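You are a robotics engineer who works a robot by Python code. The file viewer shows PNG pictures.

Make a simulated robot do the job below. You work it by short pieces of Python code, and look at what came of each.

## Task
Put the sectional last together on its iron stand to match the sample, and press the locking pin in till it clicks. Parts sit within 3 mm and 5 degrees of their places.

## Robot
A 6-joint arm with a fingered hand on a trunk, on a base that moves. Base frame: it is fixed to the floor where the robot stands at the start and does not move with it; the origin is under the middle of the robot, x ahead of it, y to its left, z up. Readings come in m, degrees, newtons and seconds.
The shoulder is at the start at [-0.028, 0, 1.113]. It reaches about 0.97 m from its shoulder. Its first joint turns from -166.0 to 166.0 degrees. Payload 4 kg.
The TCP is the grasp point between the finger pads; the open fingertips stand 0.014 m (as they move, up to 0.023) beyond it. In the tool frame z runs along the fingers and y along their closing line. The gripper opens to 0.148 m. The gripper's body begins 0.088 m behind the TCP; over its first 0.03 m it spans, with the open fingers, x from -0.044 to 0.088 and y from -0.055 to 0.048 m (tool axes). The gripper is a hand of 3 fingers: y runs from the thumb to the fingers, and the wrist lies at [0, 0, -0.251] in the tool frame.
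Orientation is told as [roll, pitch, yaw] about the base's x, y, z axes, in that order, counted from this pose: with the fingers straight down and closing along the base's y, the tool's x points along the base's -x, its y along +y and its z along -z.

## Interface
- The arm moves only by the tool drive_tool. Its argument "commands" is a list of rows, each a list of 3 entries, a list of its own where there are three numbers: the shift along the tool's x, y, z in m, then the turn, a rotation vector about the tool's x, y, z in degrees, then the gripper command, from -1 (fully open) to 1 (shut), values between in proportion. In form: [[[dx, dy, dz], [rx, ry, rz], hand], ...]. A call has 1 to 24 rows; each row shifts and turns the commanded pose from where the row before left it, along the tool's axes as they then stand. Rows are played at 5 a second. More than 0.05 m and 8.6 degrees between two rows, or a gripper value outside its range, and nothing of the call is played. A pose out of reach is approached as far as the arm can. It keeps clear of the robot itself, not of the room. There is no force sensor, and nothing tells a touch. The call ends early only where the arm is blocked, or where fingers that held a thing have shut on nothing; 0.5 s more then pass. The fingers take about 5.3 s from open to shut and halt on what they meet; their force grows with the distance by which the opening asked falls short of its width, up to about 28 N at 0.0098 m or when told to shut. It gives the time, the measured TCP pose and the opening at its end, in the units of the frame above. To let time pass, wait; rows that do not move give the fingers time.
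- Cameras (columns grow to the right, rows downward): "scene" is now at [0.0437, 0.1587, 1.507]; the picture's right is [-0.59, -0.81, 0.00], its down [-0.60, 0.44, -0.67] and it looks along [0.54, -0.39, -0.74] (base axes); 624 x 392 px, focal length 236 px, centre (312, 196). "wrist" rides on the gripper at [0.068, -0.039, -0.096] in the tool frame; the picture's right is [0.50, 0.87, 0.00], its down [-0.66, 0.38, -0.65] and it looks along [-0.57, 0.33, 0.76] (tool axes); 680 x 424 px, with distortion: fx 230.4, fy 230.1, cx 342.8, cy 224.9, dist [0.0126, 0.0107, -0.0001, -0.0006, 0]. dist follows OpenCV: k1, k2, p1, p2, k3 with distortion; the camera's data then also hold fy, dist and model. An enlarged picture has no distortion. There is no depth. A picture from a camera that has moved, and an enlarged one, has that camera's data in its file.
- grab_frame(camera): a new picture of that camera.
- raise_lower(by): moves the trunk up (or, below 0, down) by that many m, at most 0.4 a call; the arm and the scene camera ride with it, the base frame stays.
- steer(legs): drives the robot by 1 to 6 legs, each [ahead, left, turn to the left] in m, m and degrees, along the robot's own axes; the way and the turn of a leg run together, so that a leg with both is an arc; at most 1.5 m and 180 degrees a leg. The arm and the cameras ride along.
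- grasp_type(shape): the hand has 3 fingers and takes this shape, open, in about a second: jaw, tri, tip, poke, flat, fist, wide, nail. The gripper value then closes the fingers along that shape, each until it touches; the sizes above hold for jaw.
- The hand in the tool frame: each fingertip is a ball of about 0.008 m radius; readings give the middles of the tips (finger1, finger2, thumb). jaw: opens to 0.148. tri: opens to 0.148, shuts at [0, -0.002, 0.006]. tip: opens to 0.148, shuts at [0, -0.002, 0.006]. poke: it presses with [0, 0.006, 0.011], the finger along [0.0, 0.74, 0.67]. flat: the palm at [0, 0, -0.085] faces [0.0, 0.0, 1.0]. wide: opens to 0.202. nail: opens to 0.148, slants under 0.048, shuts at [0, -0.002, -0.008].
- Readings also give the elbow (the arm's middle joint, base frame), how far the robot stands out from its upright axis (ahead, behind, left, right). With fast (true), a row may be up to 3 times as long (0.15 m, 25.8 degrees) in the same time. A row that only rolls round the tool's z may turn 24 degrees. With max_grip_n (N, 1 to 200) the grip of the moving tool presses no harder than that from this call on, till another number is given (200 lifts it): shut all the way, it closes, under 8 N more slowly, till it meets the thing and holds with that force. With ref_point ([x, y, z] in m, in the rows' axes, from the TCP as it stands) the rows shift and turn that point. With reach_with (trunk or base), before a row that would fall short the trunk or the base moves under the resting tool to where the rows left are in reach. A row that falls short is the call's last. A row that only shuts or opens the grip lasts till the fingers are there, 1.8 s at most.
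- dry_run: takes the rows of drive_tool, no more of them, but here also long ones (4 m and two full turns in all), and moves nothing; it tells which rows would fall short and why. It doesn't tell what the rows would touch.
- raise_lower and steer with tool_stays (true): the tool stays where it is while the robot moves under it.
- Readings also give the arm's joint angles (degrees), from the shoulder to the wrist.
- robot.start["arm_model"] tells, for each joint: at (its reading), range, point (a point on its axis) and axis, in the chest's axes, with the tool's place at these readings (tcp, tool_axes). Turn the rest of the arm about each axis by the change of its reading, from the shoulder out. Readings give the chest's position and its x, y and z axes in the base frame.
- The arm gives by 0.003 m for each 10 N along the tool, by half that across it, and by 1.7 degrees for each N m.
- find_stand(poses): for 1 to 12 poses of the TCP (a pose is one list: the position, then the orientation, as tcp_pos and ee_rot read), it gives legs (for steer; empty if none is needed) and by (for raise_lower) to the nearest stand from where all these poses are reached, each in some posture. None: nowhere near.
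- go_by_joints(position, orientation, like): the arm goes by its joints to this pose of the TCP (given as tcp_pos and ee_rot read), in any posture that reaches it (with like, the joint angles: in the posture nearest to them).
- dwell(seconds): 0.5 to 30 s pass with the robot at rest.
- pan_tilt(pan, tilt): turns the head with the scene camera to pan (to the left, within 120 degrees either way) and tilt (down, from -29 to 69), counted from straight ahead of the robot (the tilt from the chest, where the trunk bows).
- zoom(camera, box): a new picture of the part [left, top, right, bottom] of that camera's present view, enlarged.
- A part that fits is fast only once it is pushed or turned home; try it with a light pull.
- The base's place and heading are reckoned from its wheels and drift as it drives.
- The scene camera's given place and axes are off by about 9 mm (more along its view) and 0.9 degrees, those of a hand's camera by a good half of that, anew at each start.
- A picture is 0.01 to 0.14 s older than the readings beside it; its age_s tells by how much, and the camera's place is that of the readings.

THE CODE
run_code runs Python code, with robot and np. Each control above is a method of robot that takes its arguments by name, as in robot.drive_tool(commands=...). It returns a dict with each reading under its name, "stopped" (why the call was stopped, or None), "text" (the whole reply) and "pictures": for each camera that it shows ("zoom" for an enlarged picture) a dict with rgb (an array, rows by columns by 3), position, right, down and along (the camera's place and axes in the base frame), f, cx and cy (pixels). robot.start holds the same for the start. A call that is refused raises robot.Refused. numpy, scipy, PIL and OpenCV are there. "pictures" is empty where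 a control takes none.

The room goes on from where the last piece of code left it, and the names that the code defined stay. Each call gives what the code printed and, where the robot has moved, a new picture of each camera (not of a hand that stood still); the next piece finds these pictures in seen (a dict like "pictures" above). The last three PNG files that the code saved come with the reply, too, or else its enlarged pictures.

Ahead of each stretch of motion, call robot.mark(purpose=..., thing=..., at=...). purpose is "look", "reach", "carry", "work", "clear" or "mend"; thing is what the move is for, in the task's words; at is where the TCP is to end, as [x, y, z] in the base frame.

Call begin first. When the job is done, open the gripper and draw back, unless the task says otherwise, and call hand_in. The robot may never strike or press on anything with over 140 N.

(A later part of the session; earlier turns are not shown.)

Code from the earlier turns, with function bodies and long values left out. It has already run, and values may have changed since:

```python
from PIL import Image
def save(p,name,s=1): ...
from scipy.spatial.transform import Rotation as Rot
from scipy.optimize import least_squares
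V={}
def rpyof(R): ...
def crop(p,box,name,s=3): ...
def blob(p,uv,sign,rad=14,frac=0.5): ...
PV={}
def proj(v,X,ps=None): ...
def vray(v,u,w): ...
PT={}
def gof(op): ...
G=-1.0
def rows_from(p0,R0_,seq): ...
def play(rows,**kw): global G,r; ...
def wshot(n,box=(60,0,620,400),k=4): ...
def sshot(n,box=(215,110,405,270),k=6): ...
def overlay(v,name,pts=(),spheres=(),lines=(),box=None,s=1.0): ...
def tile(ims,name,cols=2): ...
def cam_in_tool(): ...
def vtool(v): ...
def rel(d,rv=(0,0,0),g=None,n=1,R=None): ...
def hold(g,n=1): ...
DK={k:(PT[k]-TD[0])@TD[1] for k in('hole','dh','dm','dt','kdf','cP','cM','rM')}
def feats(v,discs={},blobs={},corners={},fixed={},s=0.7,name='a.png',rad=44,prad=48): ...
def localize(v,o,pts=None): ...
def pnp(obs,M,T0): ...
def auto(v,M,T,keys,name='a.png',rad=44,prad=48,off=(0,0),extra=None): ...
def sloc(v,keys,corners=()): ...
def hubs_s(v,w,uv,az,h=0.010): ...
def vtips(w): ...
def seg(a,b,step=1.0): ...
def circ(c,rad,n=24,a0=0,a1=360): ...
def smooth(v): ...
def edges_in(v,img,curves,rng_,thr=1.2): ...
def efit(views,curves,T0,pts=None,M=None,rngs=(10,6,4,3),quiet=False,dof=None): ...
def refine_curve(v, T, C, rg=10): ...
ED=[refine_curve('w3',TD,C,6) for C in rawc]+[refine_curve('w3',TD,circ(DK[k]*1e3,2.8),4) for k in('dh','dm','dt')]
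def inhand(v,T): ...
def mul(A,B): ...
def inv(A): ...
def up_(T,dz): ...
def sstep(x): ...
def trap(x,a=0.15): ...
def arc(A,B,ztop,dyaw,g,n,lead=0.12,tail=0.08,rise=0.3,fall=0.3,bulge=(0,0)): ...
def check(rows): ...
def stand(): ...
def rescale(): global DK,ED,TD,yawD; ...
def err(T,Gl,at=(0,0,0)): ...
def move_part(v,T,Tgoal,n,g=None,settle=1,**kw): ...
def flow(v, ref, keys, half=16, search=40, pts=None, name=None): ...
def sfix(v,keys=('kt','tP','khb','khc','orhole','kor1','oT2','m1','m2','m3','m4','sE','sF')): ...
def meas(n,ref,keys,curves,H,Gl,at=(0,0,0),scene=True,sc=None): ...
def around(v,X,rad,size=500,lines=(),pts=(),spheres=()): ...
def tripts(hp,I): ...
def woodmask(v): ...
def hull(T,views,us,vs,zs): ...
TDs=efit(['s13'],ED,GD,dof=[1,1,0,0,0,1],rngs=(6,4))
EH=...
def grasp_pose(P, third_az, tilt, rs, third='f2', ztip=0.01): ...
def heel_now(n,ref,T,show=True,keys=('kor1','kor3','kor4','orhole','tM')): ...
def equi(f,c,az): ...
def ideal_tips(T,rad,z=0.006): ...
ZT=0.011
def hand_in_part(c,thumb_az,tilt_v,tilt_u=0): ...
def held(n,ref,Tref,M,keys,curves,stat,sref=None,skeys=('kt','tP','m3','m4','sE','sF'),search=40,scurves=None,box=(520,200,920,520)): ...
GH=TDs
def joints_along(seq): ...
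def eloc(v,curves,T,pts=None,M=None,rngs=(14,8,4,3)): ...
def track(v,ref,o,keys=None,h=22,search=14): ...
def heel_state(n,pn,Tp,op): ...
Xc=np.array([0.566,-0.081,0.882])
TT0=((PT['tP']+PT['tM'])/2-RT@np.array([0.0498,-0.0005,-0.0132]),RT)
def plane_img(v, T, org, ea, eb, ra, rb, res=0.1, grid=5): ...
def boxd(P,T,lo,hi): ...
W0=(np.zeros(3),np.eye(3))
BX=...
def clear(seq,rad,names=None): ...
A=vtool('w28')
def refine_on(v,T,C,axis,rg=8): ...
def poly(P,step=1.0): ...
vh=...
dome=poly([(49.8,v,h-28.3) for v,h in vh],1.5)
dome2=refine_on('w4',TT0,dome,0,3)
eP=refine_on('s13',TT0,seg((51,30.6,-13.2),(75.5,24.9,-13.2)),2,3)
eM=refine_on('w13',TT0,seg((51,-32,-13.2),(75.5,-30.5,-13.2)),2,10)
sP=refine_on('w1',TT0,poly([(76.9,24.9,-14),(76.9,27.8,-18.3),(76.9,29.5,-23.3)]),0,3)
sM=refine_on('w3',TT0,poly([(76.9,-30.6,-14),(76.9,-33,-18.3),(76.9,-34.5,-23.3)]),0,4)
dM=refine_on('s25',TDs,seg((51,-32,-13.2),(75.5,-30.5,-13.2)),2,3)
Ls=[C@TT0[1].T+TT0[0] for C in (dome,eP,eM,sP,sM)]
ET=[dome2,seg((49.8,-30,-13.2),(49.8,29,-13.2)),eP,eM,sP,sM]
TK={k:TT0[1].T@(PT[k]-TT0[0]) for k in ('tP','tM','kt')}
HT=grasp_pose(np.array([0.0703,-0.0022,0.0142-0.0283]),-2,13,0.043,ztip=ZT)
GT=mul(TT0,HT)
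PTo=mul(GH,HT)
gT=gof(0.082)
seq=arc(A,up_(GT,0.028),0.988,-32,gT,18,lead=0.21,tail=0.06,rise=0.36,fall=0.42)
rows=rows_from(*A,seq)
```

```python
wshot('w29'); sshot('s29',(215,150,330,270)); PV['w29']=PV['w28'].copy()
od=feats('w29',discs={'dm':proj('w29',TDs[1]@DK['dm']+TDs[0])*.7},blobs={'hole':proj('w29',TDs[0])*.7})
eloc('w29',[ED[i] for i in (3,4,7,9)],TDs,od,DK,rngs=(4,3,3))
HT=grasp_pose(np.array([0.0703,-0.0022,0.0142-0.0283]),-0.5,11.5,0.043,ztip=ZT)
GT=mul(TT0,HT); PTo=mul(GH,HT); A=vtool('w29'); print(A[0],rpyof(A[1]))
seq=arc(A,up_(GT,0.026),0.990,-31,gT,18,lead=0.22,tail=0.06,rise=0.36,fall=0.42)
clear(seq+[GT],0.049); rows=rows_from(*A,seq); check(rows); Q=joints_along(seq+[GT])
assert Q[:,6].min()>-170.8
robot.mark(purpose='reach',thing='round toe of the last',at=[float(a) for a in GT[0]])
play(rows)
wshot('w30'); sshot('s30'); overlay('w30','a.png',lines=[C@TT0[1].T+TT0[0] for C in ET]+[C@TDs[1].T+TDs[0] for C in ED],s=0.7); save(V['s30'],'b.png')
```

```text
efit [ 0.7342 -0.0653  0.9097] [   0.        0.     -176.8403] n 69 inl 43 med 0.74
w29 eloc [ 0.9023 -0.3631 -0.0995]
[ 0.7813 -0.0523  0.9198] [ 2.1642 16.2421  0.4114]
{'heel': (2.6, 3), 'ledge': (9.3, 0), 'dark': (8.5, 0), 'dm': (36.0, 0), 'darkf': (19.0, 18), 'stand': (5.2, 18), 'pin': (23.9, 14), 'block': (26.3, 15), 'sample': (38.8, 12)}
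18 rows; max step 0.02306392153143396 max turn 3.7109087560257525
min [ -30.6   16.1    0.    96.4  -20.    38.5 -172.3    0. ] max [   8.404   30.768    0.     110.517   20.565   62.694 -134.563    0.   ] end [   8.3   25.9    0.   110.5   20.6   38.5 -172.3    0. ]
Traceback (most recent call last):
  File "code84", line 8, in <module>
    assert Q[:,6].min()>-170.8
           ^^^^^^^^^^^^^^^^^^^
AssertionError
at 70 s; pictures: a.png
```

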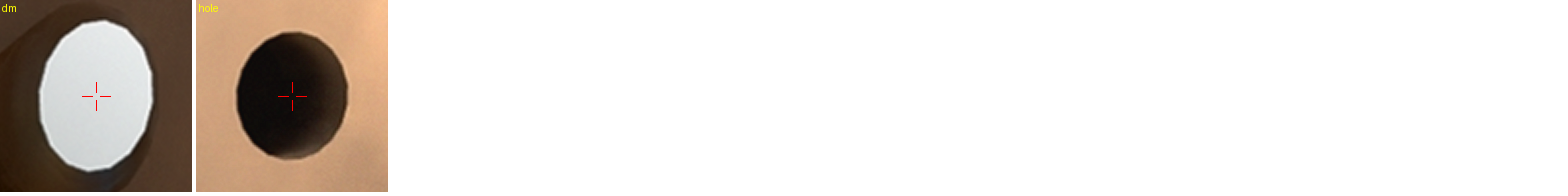

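```python
HT=grasp_pose(np.array([0.0697,-0.0022,0.0142-0.0283]),-3.7,11.7,0.043,ztip=ZT)
GT=mul(TT0,HT); PTo=mul(GH,HT)
seq=arc(A,up_(GT,0.026),0.990,-34,gT,18,lead=0.22,tail=0.06,rise=0.36,fall=0.42)
clear(seq+[GT],0.049); rows=rows_from(*A,seq); check(rows); Q=joints_along(seq+[GT])
assert Q[:,6].min()>-170.8
robot.mark(purpose='reach',thing='round toe of the last',at=[float(a) for a in GT[0]])
play(rows)
wshot('w30'); sshot('s30'); overlay('w30','a.png',lines=[C@TT0[1].T+TT0[0] for C in ET]+[C@TDs[1].T+TDs[0] for C in ED],s=0.7); save(V['s30'],'b.png')
```

```text
{'heel': (2.6, 3), 'ledge': (9.3, 0), 'dark': (8.5, 0), 'dm': (36.0, 0), 'darkf': (20.1, 18), 'stand': (5.5, 18), 'pin': (26.2, 14), 'block': (28.2, 15), 'sample': (39.3, 12)}
18 rows; max step 0.023118806434211683 max turn 3.9482268557965288
min [ -30.6   16.     0.    96.4  -20.    37.8 -170.     0. ] max [   8.608   30.768    0.     110.858   21.349   62.69  -134.563    0.   ] end [   8.5   25.7    0.   110.9   21.3   37.8 -170.     0. ]
t 73.6 tcp [0.5715, -0.0843, 0.9231] [5.8, -10.2, -33.6] open 0.0822 stopped None 
 tips [[0.0419, 0.0242, 0.0066], [-0.0426, 0.0239, 0.0059], [-0.0008, -0.0488, 0.006]] radii [48.4 48.8 48.8] 
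 q [8.8, 22.8, 0.0, 110.5, 19.9, 41.0, -168.6] chest [0.5705, 0.4172, 1.1176] {"joints allow a turn about the tool's z of": [340.0, 0.0]}
at 74 s; pictures: scene, wrist, a.png, b.png
```

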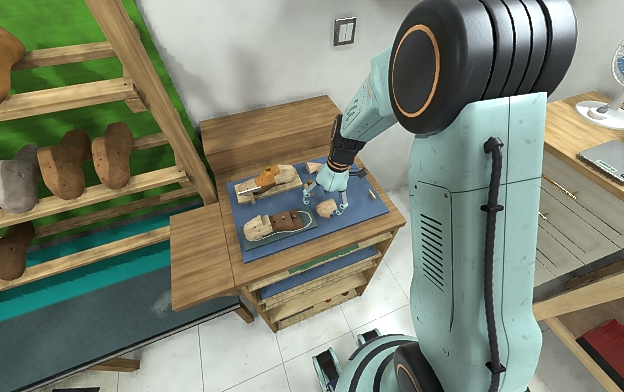

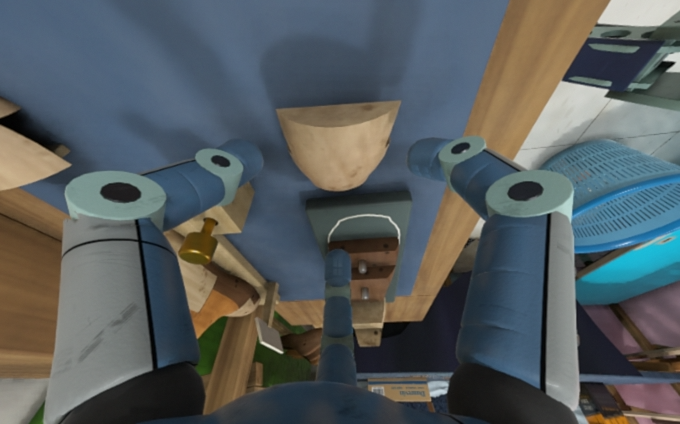

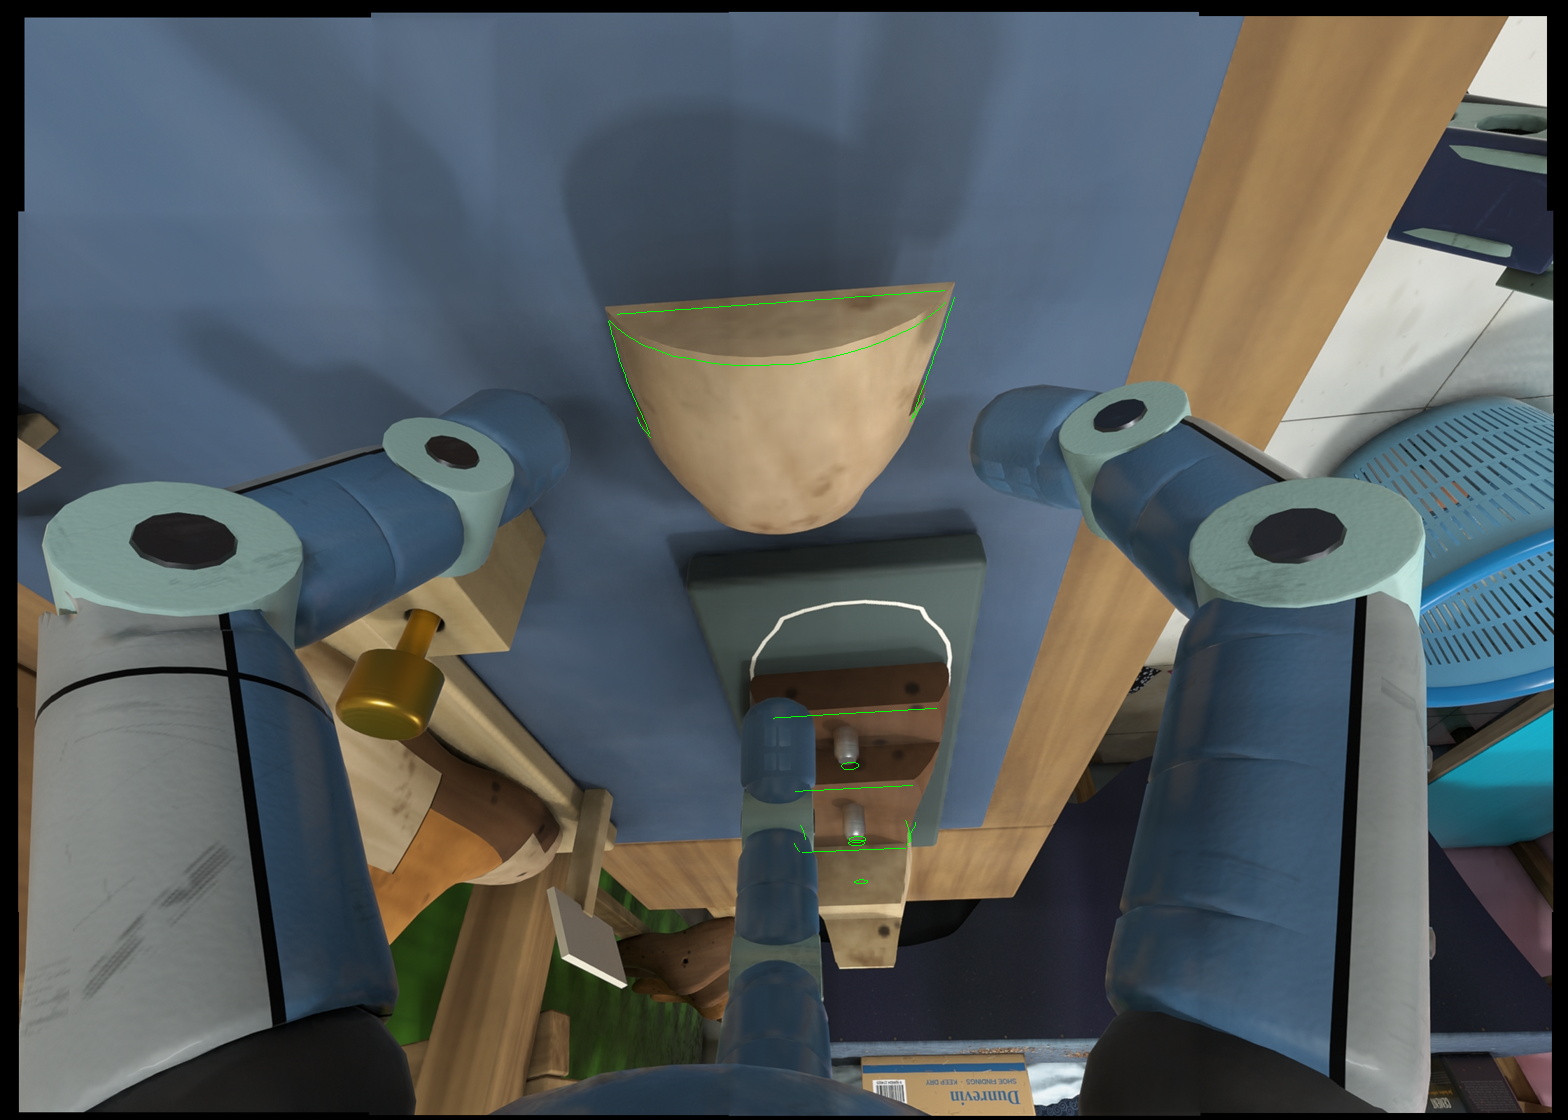

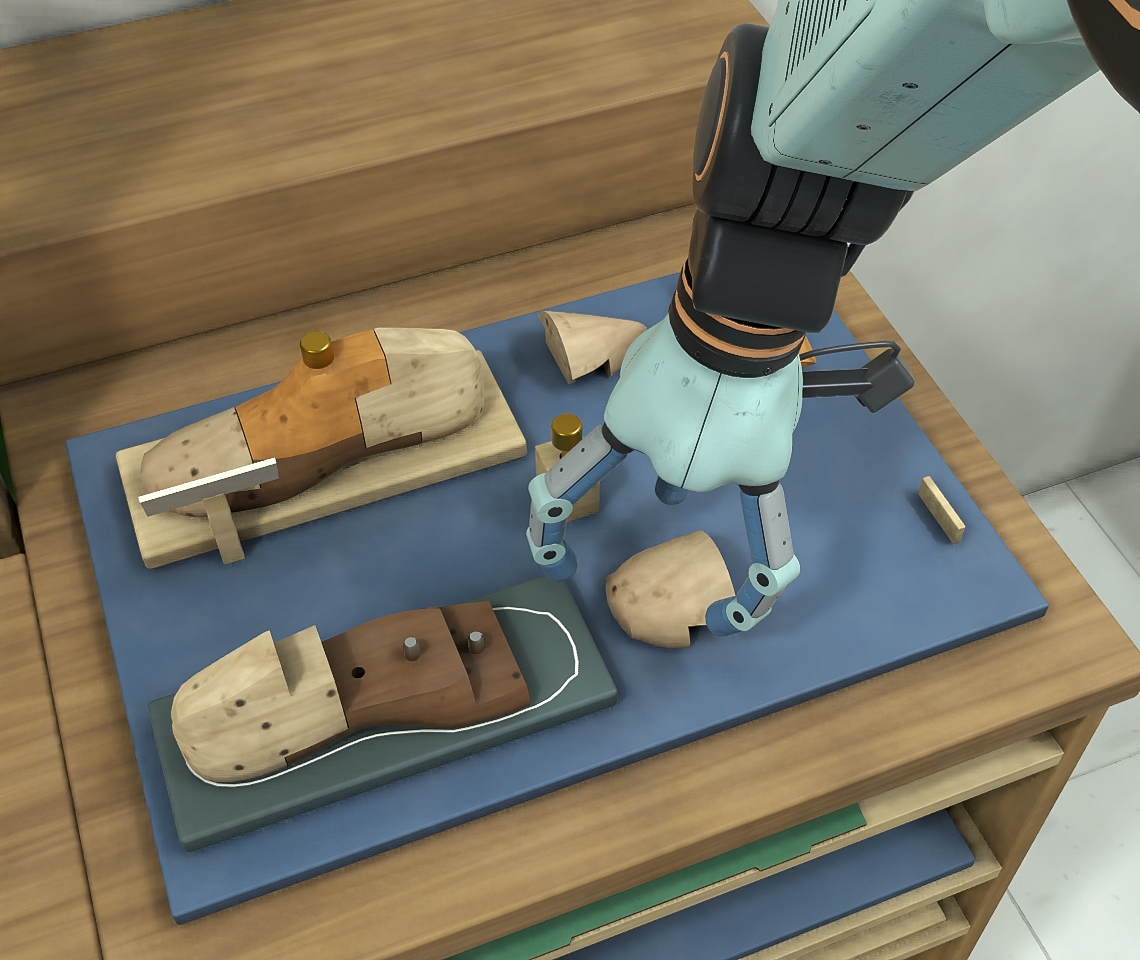

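```python
sfix('s30',('kt','m3','m4','sE','sF'))
TD30=efit(['s30'],[ED[i] for i in (1,2,3,7,9,10)]+[eM],TDs,rngs=(6,4,3),dof=[1,1,0,0,0,1]); err(TD30,TDs); err(TD30,TDs,(0.06,0,0))
def tloc(w,T=None,cs=None):
    T=T or TT0
    o=feats(w,corners={k:np.array(uv) for k,uv in cs.items()})
    eloc(w,ET[:2]+[eP[:12],eM[:8]],T,o,TK,rngs=(5,3,3)); return o
o30=tloc('w30',cs={'tP':(955,282),'tM':(605,307)})
A=vtool('w30'); err(A,GT)
overlay('w30','b.png',lines=[C@TT0[1].T+TT0[0] for C in ET]+[C@TD30[1].T+TD30[0] for C in ED]+[C@TD30[1].T+TD30[0] for C in EH],box=(800,350,1500,1420),s=1.2)
```

```text
s30 loc [-0.0897 -0.007  -0.0343] [0.0028 0.0172 0.0071] {'kt': 0.1, 'm3': 0.2, 'm4': 0.1, 'sE': 0.1, 'sF': 0.1}
efit [ 0.7331 -0.0645  0.911 ] [   0.        0.     -176.2155] n 201 inl 200 med 0.16
offset mm [0.0074 0.4611 0.    ] deg [0.     0.     0.6248]
offset mm [ 0.047  -0.1919  0.    ] deg [0.     0.     0.6248]
efit [ 0.4837 -0.081   0.8956] [0.     0.     0.4324] n 111 inl 109 med 0.21
w30 eloc [1.0823 0.1671 0.8486]
offset mm [-2.3504 -1.1065 26.0242] deg [-0.0747  0.1659  0.1043]
at 74 s; pictures: a.png, b.png
```

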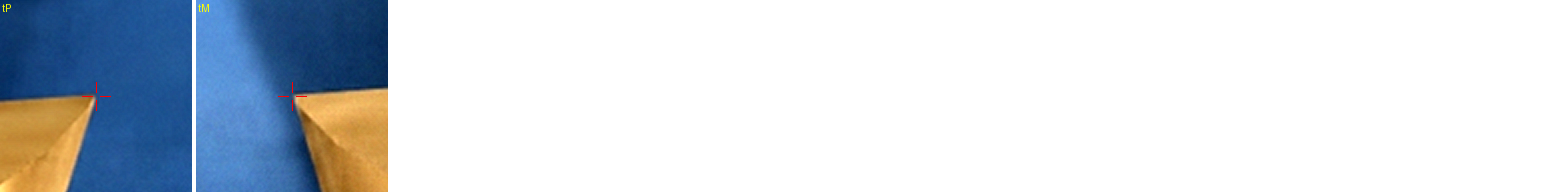

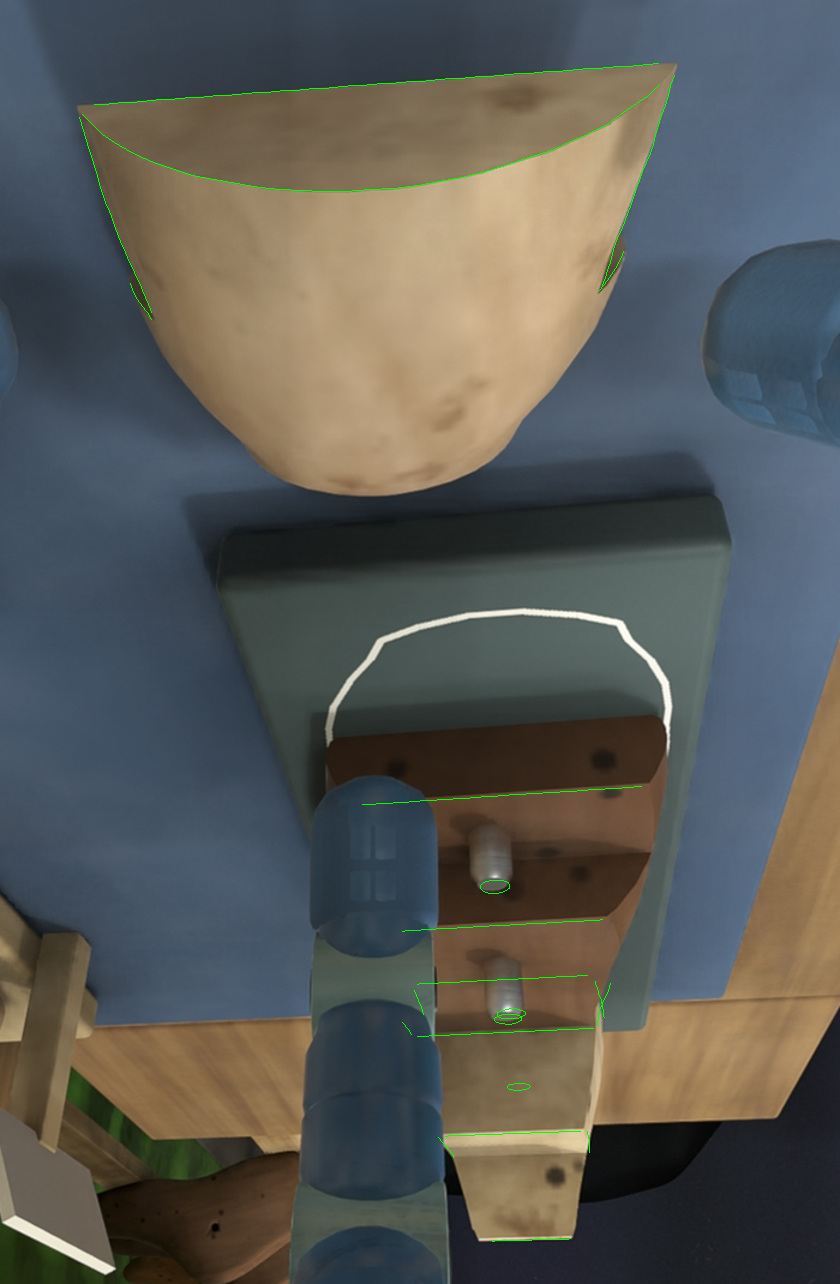

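```python
TN=TDs; TDs=TD30; GH=TD30
def goto(v,B,n,g=None,settle=0,**kw):
    A=vtool(v); rv=Rot.from_matrix(B[1]@A[1].T).as_rotvec(); g=G if g is None else g
    seq=[(A[0]+(B[0]-A[0])*u,Rot.from_rotvec(rv*u).as_matrix()@A[1],g) for u in np.arange(1,n+1)/n]
    return play(rows_from(*A,seq)+hold(g,settle),**kw)
goto('w30',GT,4)
wshot('w31'); sshot('s31'); PV['w31']=PV['w30'].copy()
o31=tloc('w31',cs={k:proj('w31',TT0[1]@TK[k]+TT0[0])*.7 for k in ('tP','tM')})
A=vtool('w31'); err(A,GT)
def balls(w,T):
    t,R=vtool(w); tp=np.array(V[w]['st']['fingertips'])+[0,0,ZT-0.006]; return ((tp@R.T+t-T[0])@T[1]+[0,0,0.0283])*1e3
print(balls('w31',TT0))
overlay('w31','b.png',lines=[C@TT0[1].T+TT0[0] for C in ET]+[C@TD30[1].T+TD30[0] for C in ED],spheres=[(TT0[1]@((b-[0,0,28.3])*1e-3)+TT0[0],0.0085) for b in balls('w31',TT0)],box=(550,300,1700,1300),s=1.1)
```

```text
t 74.7 tcp [0.5747, -0.0824, 0.8968] [5.9, -10.6, -33.6] open 0.0822 stopped None 
 tips [[0.0419, 0.0242, 0.0066], [-0.0426, 0.0239, 0.0059], [-0.0008, -0.0488, 0.006]] radii [48.4 48.8 48.8] 
 q [8.6, 25.5, 0.0, 111.4, 22.2, 37.6, -171.2] chest [0.5705, 0.4171, 1.1176] {"joints allow a turn about the tool's z of": [340.0, 0.0]}
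efit [ 0.4836 -0.0809  0.8971] [0.     0.     0.4324] n 18 inl 13 med 0.45
w31 eloc [2.3295 0.2156 0.2587]
offset mm [2.4934 0.6742 1.2767] deg [-0.2044 -0.268   0.168 ]
[[ 72.3487  40.3241  14.1024]
 [140.8909  -6.4452  30.0848]
 [ 67.4819 -44.1035  15.068 ]]
at 75 s; pictures: scene, wrist, a.png, b.png
```

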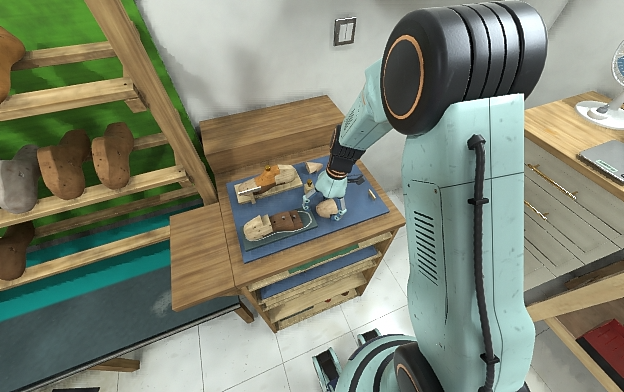

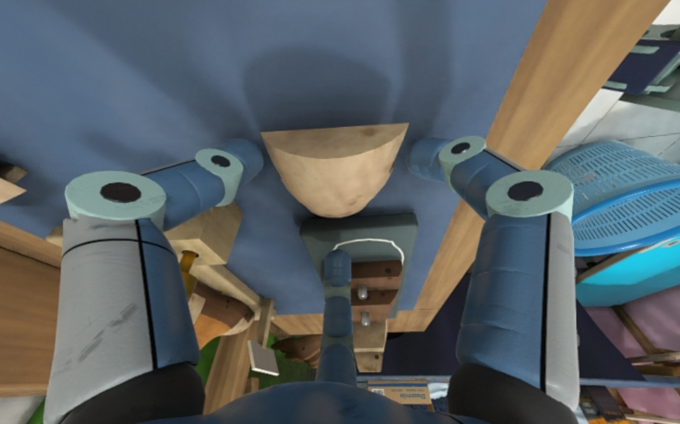

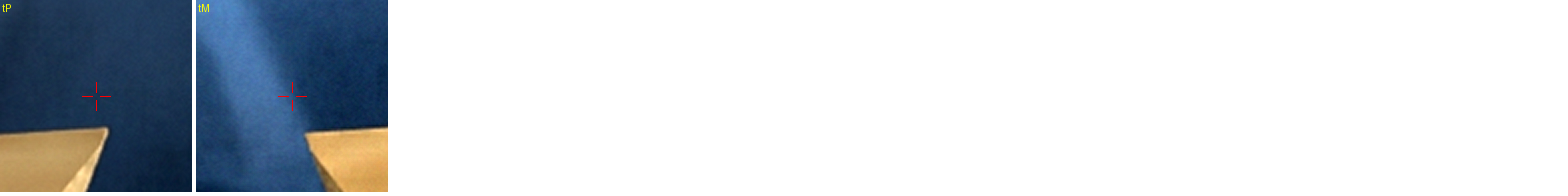

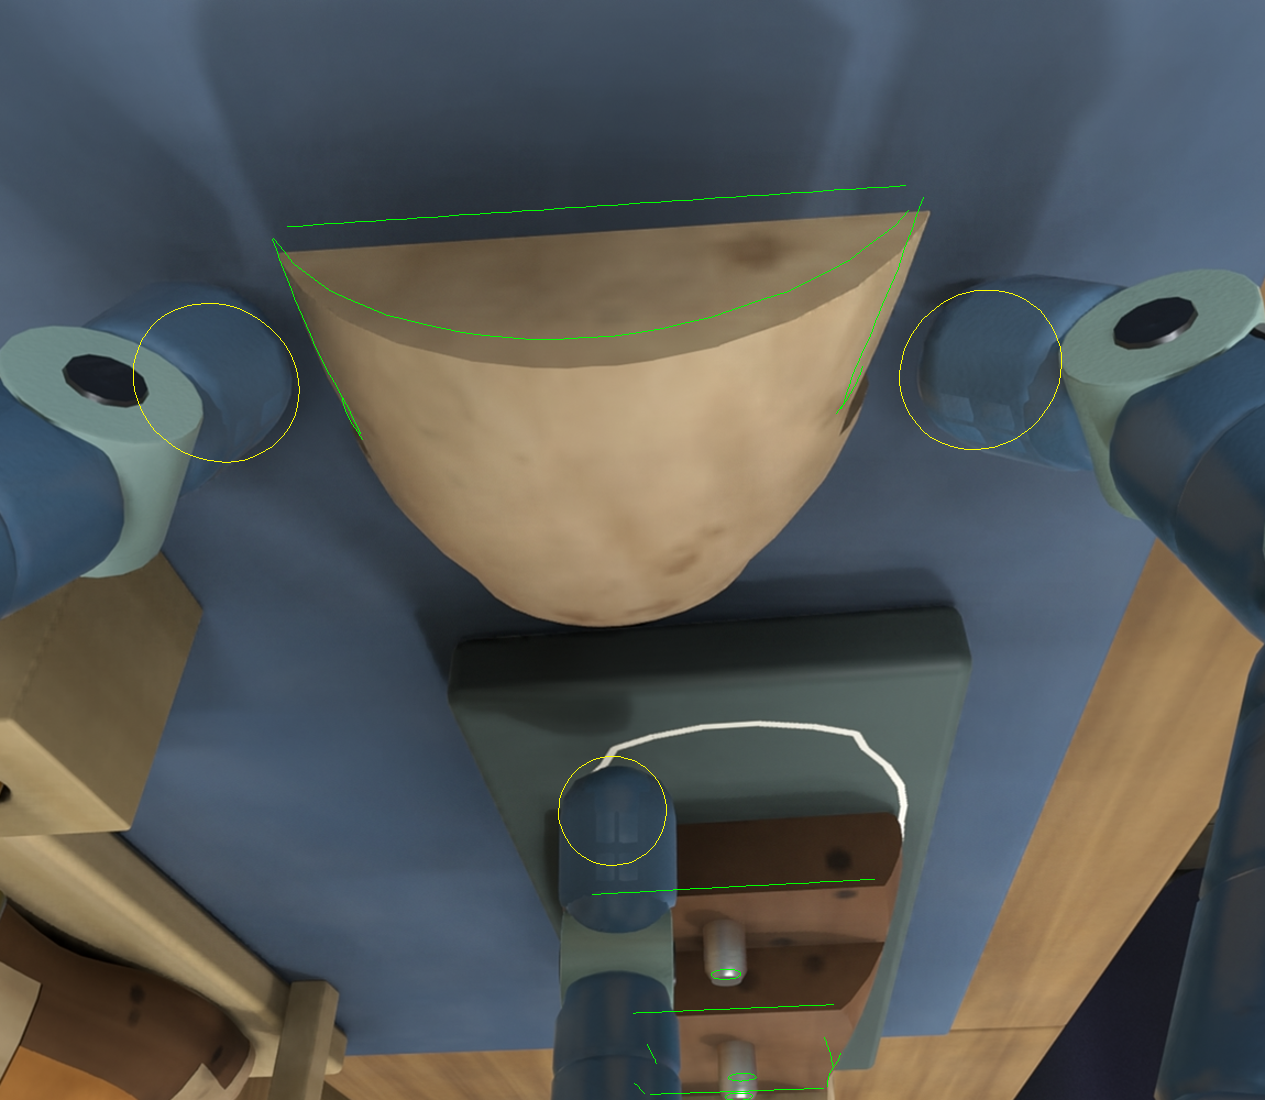

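```python
PV['w31']=np.zeros(6)
o31=tloc('w31',cs={'tP':((550+929/1.1)*.7,(300+212/1.1)*.7),'tM':((550+279/1.1)*.7,(300+253/1.1)*.7)})
A=vtool('w31'); err(A,GT); print(balls('w31',TT0)); sfix('s31',('kt','m3','m4','sE','sF'))
Bw=[TT0[1]@((b-[0,0,28.3])*1e-3)+TT0[0] for b in balls('w31',TT0)]
def enh(im,g=0.6):
    a=(np.asarray(im)/255.)**g; o_=Image.fromarray((a*255).astype(np.uint8)); o_.back=im.back; return o_
ims=[enh(around(v,Bw[i],0.02,size=500,spheres=[(Bw[i],0.008)],pts=[Bw[i]],lines=[C@TT0[1].T+TT0[0] for C in ET])) for v in ('w31','s31') for i in range(3)]
tile(ims,'b.png',3)
```

```text
efit [ 0.4844 -0.0806  0.8974] [0.     0.     0.4324] n 112 inl 108 med 0.26
w31 eloc [ 0.369  -0.2131 -0.9023]
offset mm [0.5328 0.2455 0.1157] deg [-0.2044 -0.268   0.168 ]
[[ 70.385   39.9103  12.9415]
 [138.9272  -6.859   28.9239]
 [ 65.5182 -44.5174  13.9071]]
s31 loc [-0.0901  0.0156 -0.0084] [0.0009 0.013  0.0034] {'kt': 0.2, 'm3': 0.2, 'm4': 0.2, 'sE': 0.1, 'sF': 0.0}
at 75 s; pictures: a.png, b.png
```

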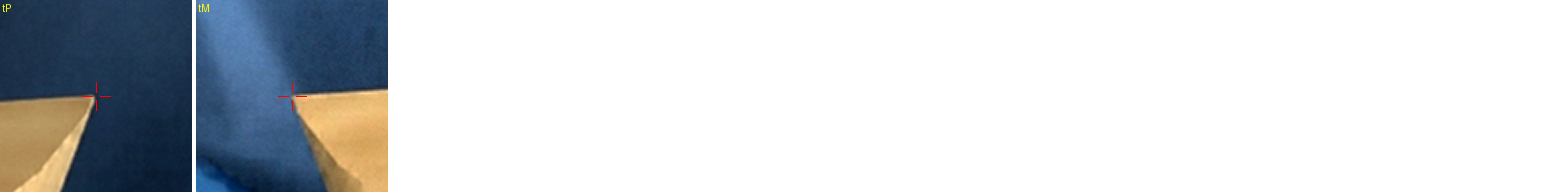

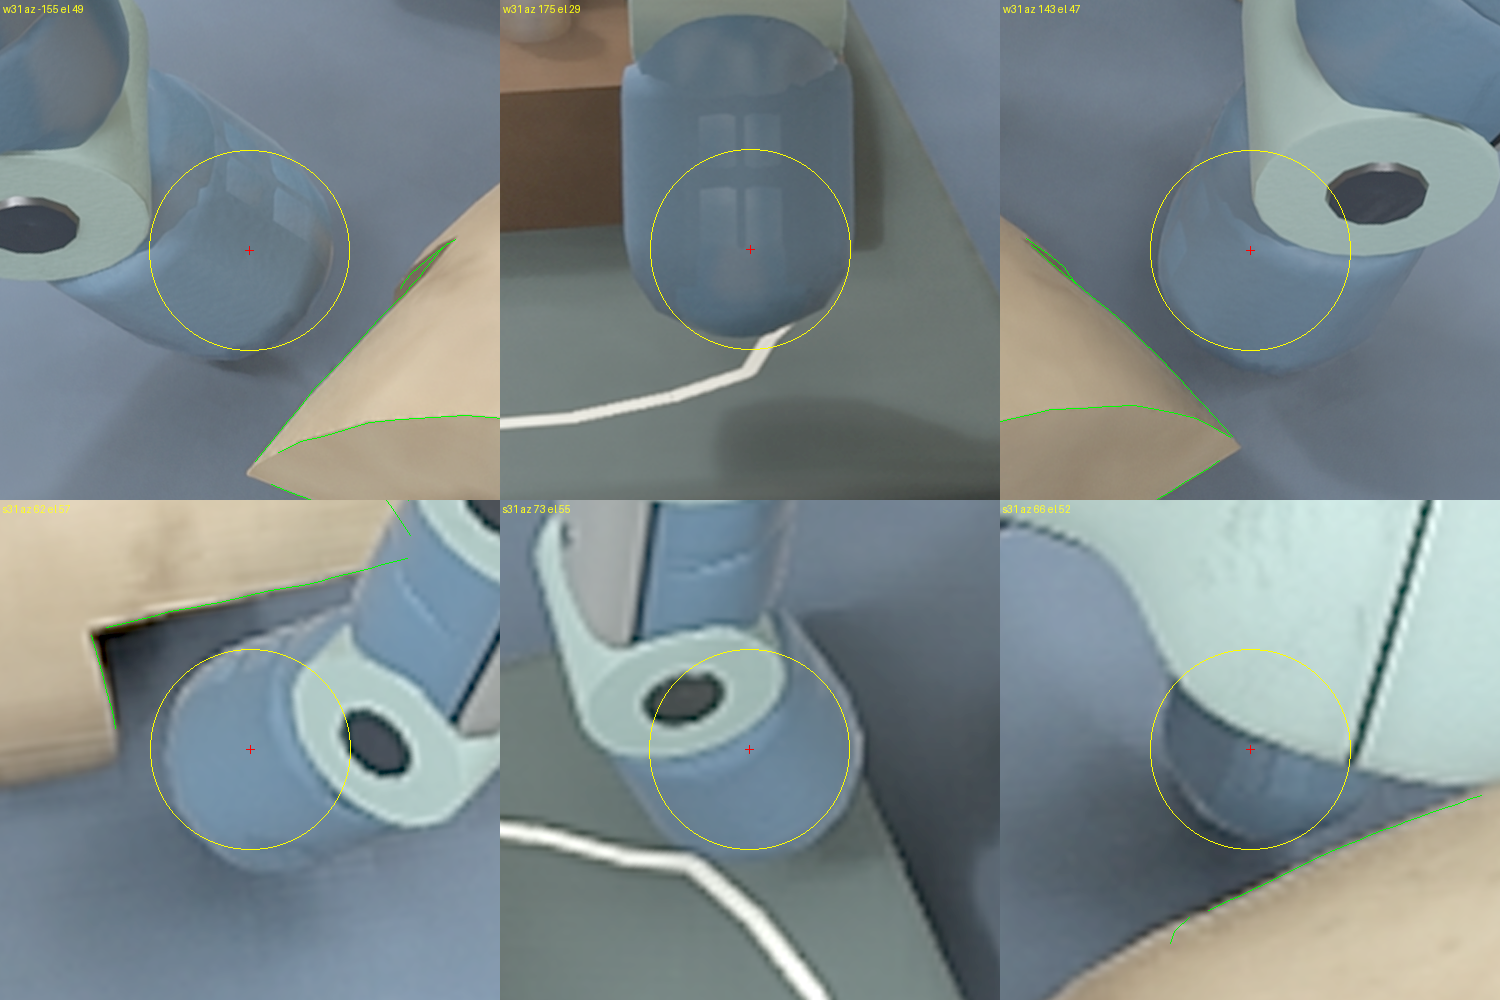

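```python
cs=[((222,248),(277,258)),((238,226),(252,248)),((270,264),(272,228))]
t_,R_=vtool('w31'); DB=[]
for i,(a,b) in enumerate(cs):
    rs=[vray('w31',*ims[i].back(*a)),vray('s31',*ims[3+i].back(*b))]
    M_=sum(np.eye(3)-np.outer(d,d)/(d@d) for _,d in rs); X=np.linalg.solve(M_,sum((np.eye(3)-np.outer(d,d)/(d@d))@o_ for o_,d in rs))
    res=[np.linalg.norm(np.cross(X-o_,d/np.linalg.norm(d)))*1e3 for o_,d in rs]
    DB.append(R_.T@(X-t_)-V['w31']['st']['fingertips'][i])
    print((TT0[1].T@(X-TT0[0]))*1e3+[0,0,28.3],np.round(res,2),'tool off',DB[-1]*1e3)
```

```text
[69.0981 41.8767 13.5563] [0.1 0.1] tool off [2.0198 1.0062 4.1008]
[139.1493  -5.8066  30.9384] [0.14 0.14] tool off [0.0331 1.2019 3.0584]
[ 63.1815 -45.0113  14.4247] [0.38 0.38] tool off [ 1.538  -1.6254  4.018 ]
at 75 s; pictures: none, as the robot has not moved
```

```python
play(rel([-0.0005,-0.0008,-0.0008],g=gof(0.076))+hold(gof(0.059),1)+hold(gof(0.059),3),max_grip_n=9)
wshot('w32'); sshot('s32')
crop(V['w32'],(550,300,1700,1300),'a.png',1.1); crop(V['s32'],(480,430,860,720),'b.png',3)
```

```text
t 76.6 tcp [0.572, -0.0838, 0.896] [5.9, -10.6, -33.6] open 0.0617 stopped None 
 tips [[0.0338, 0.0203, 0.0054], [-0.0286, 0.0168, 0.0049], [0.0003, -0.0393, 0.0063]] radii [39.4 33.2 39.3] 
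 q [8.8, 25.7, 0.0, 111.3, 22.3, 37.5, -171.4] chest [0.5705, 0.4172, 1.1176] {"joints allow a turn about the tool's z of": [340.0, 0.0]}
at 77 s; pictures: scene, wrist, a.png, b.png
```

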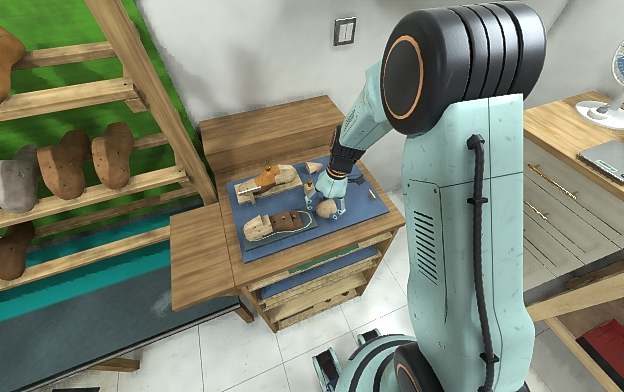

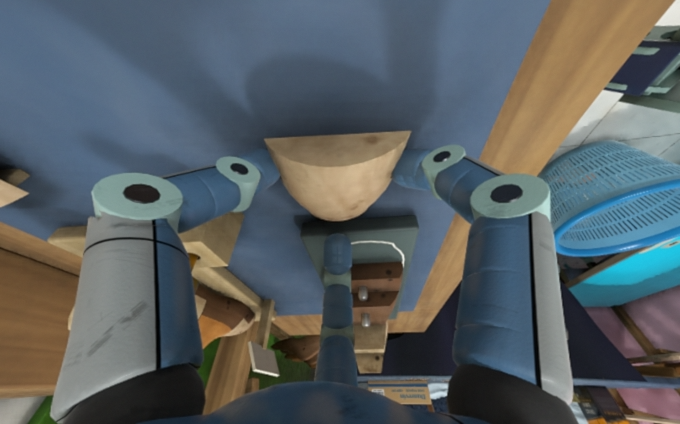

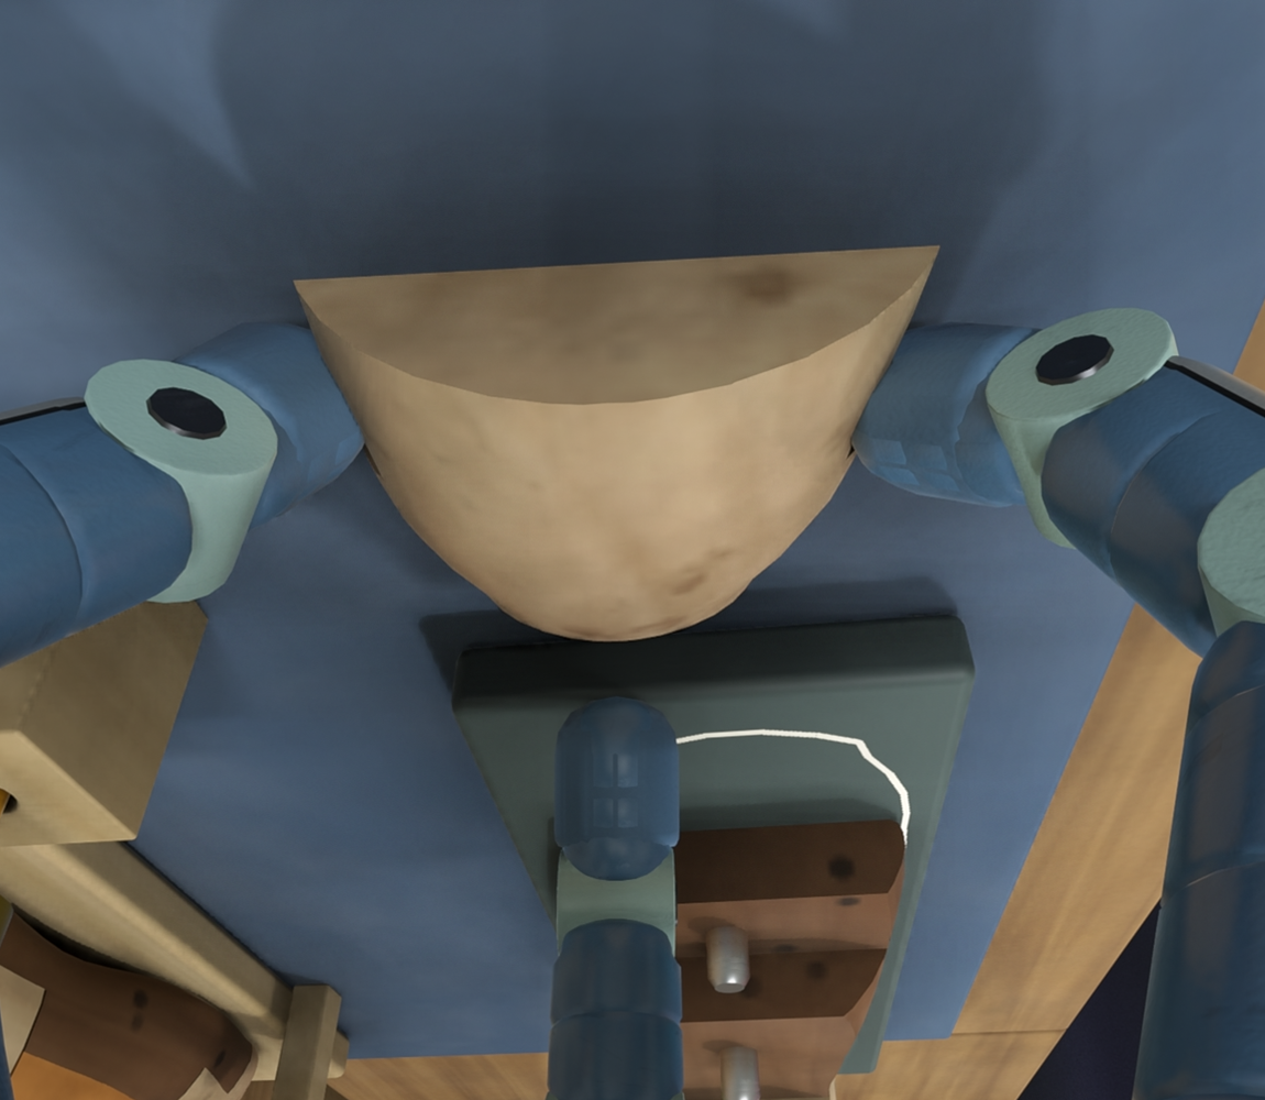

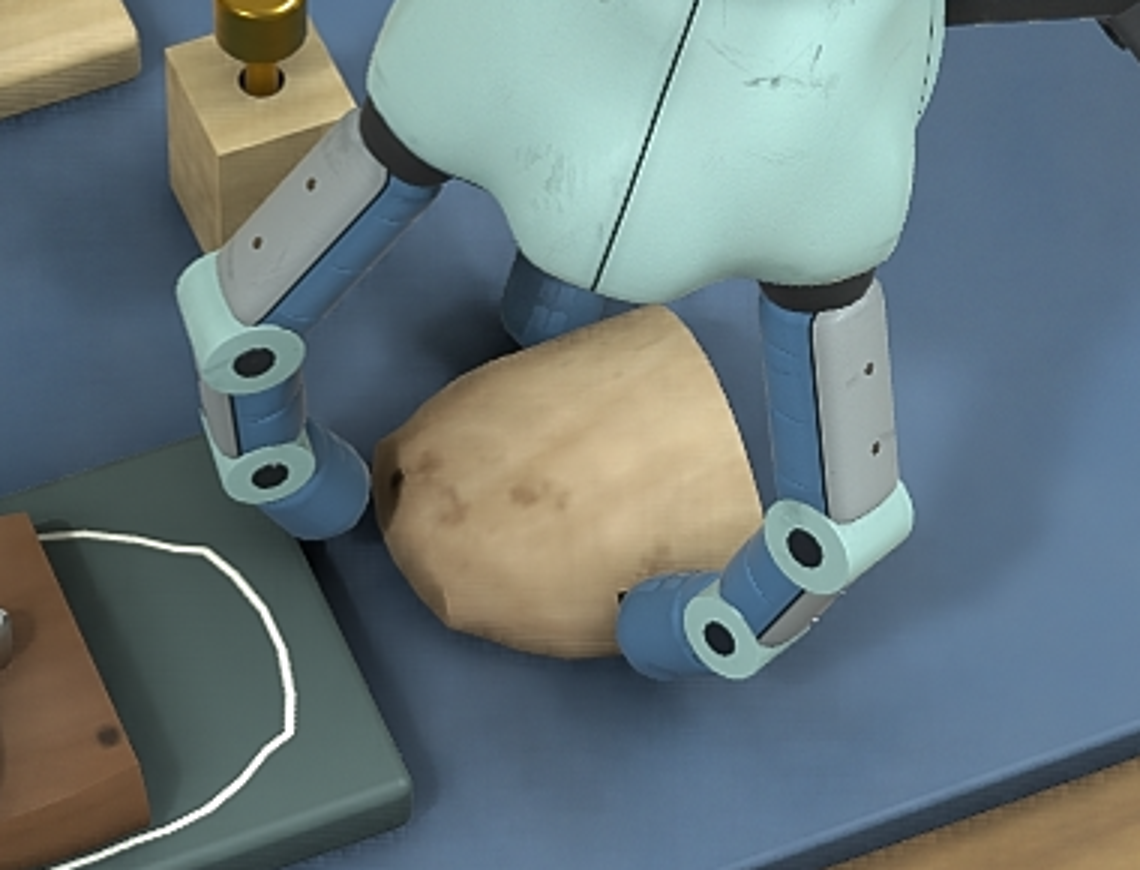

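```python
def balls(w,T):
    t,R=vtool(w); tp=np.array(V[w]['st']['fingertips'])+np.array(DB); return ((tp@R.T+t-T[0])@T[1]+[0,0,0.0283])*1e3
# static marks for this viewing direction
def onplane(v,uv,T,axis,val):
    o_,d=vray(v,*uv); o2=(o_-T[0])@T[1]; d2=d@T[1]; return o_+d*(val-o2[axis])/d2[axis]
f31=lambda x,y:np.array((550+x/1.1,300+y/1.1))
PT['kdF']=onplane('w31',blob(V['w31'],f31(838,860),-1,rad=25),TDs,0,0.0765)
PT['olA']=onplane('w31',f31(857,735),TN,2,-0.0283)
PT['dtt']=TDs[1]@DK['dt']+TDs[0]; PT['dmt']=TDs[1]@DK['dm']+TDs[0]
PT['stR']=onplane('w31',f31(970,662),TN,2,-0.0290); PT['stL']=onplane('w31',f31(451,694),TN,2,-0.0290)
PT['blk']=onplane('w31',f31(202,609),W0,2,0.868)
STAT=['kdF','olA','dtt','dmt','stR','stL','blk']
PV['w32']=PV['w31'].copy(); PV['w32'][:3]+=[0.002,0.0005,0]
localize('w32',flow('w32','w31',STAT,search=30))
o32=feats('w32',corners={'tP':f31(939,246)*.7,'tM':f31(295,281)*.7})
def toe_fit(w,s,T,o,extra=()):
    T=efit([w],ET[:2]+[eP[:12],eM[:8]],T,pts={w:o},M=TK,rngs=(8,5,3,3)); return T
def shift_to(w,T,o,M):
    f=lambda x:np.concatenate([proj(w,T[1]@M[k]+T[0]+x)-o[k] for k in o]+[x/0.005]); return (T[0]+least_squares(f,np.zeros(3),x_scale=1e-3).x,T[1])
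TT32=toe_fit('w32','s32',shift_to('w32',TT0,o32,TK),o32); err(TT32,TT0,(0.07,0,-0.013)); print(balls('w32',TT32))
sfix('s32',('m3','m4','sE','sF'))
overlay('w32','b.png',lines=[C@TT32[1].T+TT32[0] for C in ET],box=(700,450,1500,1000),s=1.3)
overlay('s32','c.png',lines=[C@TT32[1].T+TT32[0] for C in ET],pts=[TT32[1]@TK['kt']+TT32[0]],box=(560,490,800,690),s=3)
```

```text
w32 loc [ 0.1596 -0.2387 -0.4676] [-0.0013  0.0477 -0.0331] {'kdF': 0.2, 'olA': 0.2, 'dtt': 0.3, 'dmt': 0.3, 'stR': 0.3, 'stL': 1.3, 'blk': 1.0}
  tool [ 0.5726 -0.0838  0.8968] [  5.9002 -10.4534 -33.6223]
efit [ 0.4863 -0.0797  0.8979] [ 0.0515  1.1209 -0.135 ] n 116 inl 113 med 0.07
offset mm [1.1832 0.4195 0.1115] deg [ 0.0486  1.1211 -0.5678]
[[ 70.5281  33.2734  14.8281]
 [120.993   -4.4039  28.7086]
 [ 65.4008 -37.4443  13.8662]]
s32 loc [-0.0887 -0.0132 -0.0183] [-0.0033  0.0173  0.006 ] {'m3': 0.2, 'm4': 0.1, 'sE': 0.1, 'sF': 0.1}
at 77 s; pictures: a.png, b.png, c.png
```

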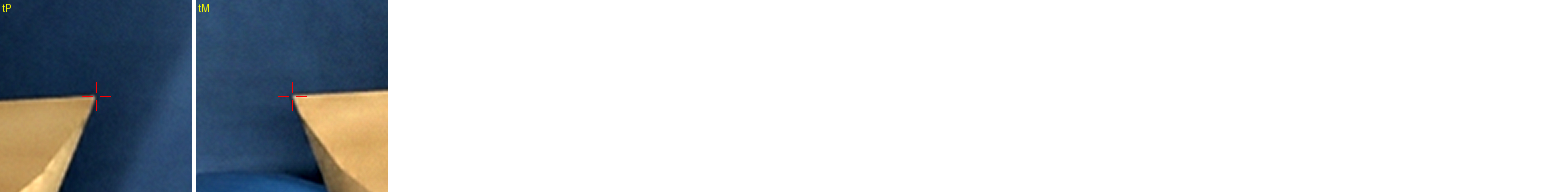

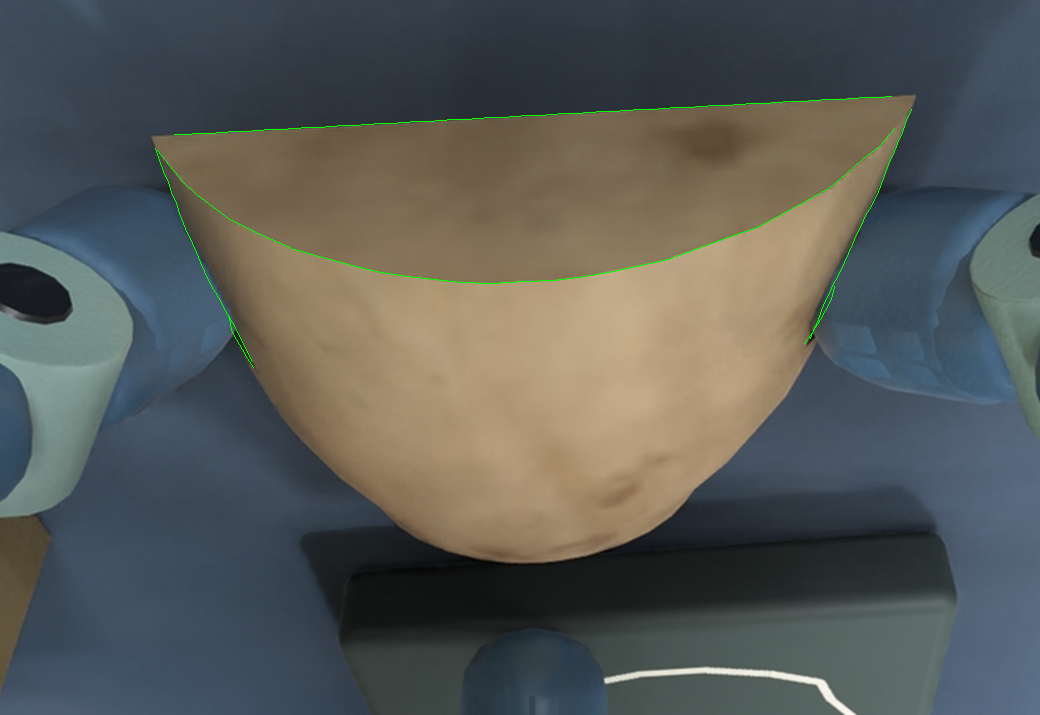

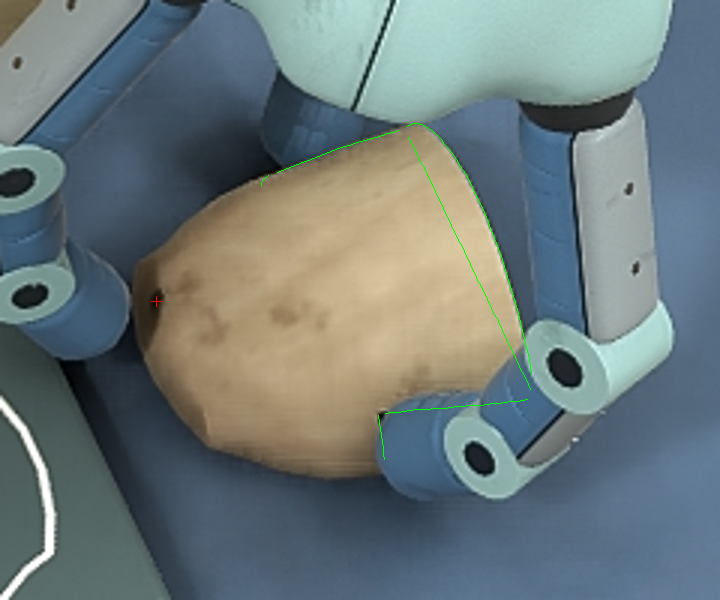

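```python
robot.mark(purpose='carry',thing='round toe of the last',at=[float(a) for a in PTo[0]])
play(rel([0,0,0.008],n=2)+hold(G,1))
wshot('w33'); sshot('s33'); PV['w33']=PV['w32'].copy()
localize('w33',flow('w33','w32',STAT,search=30))
o33=track('w33','w32',o32,search=60)
o33=feats('w33',corners={k:np.array(o33[k])*.7 for k in o33})
TT33=toe_fit('w33','s33',shift_to('w33',mul(vtool('w33'),mul(inv(vtool('w32')),TT32)),o33,TK),o33); err(TT33,TT0,(0.07,0,-0.013)); print(balls('w33',TT33))
sfix('s33',('m3','m4','sE','sF'))
overlay('w33','b.png',lines=[C@TT33[1].T+TT33[0] for C in ET],box=(700,450,1500,1000),s=1.3)
overlay('s33','c.png',lines=[C@TT33[1].T+TT33[0] for C in ET],pts=[TT33[1]@TK['kt']+TT33[0]],box=(560,480,800,680),s=3)
```

```text
t 77.7 tcp [0.5728, -0.0821, 0.9059] [5.9, -10.6, -33.6] open 0.0603 stopped None 
 tips [[0.0329, 0.0209, 0.0068], [-0.0265, 0.0147, 0.0034], [0.0003, -0.0393, 0.0063]] radii [39.  30.3 39.3] 
 q [8.8, 24.7, 0.0, 111.2, 21.8, 38.5, -170.7] chest [0.5705, 0.4172, 1.1176] {"joints allow a turn about the tool's z of": [340.0, 0.0]}
lost blk 0.55
w33 loc [-0.4091 -0.0353 -1.1998] [ 0.0345  0.0297 -0.0411] {'kdF': 0.2, 'olA': 0.6, 'dtt': 0.4, 'dmt': 0.1, 'stR': 0.4, 'stL': 0.9}
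  tool [ 0.5724 -0.0835  0.9051] [  5.957  -10.3756 -33.5815]
{'tP': [1.1, 11.2], 'tM': [-1.7, 4.0]}
efit [ 0.487  -0.0794  0.9096] [ 0.8604  3.7365 -0.3619] n 116 inl 113 med 0.09
offset mm [1.1908 0.638  8.6544] deg [ 0.8578  3.737  -0.8221]
[[ 71.6874  33.3498  13.1298]
 [117.0438  -4.4668  31.4822]
 [ 65.5416 -37.3905  13.905 ]]
s33 loc [-0.096  -0.0178 -0.0258] [-0.0006  0.018   0.0077] {'m3': 0.2, 'm4': 0.2, 'sE': 0.1, 'sF': 0.1}
at 78 s; pictures: scene, wrist, a.png, b.png, c.png
```

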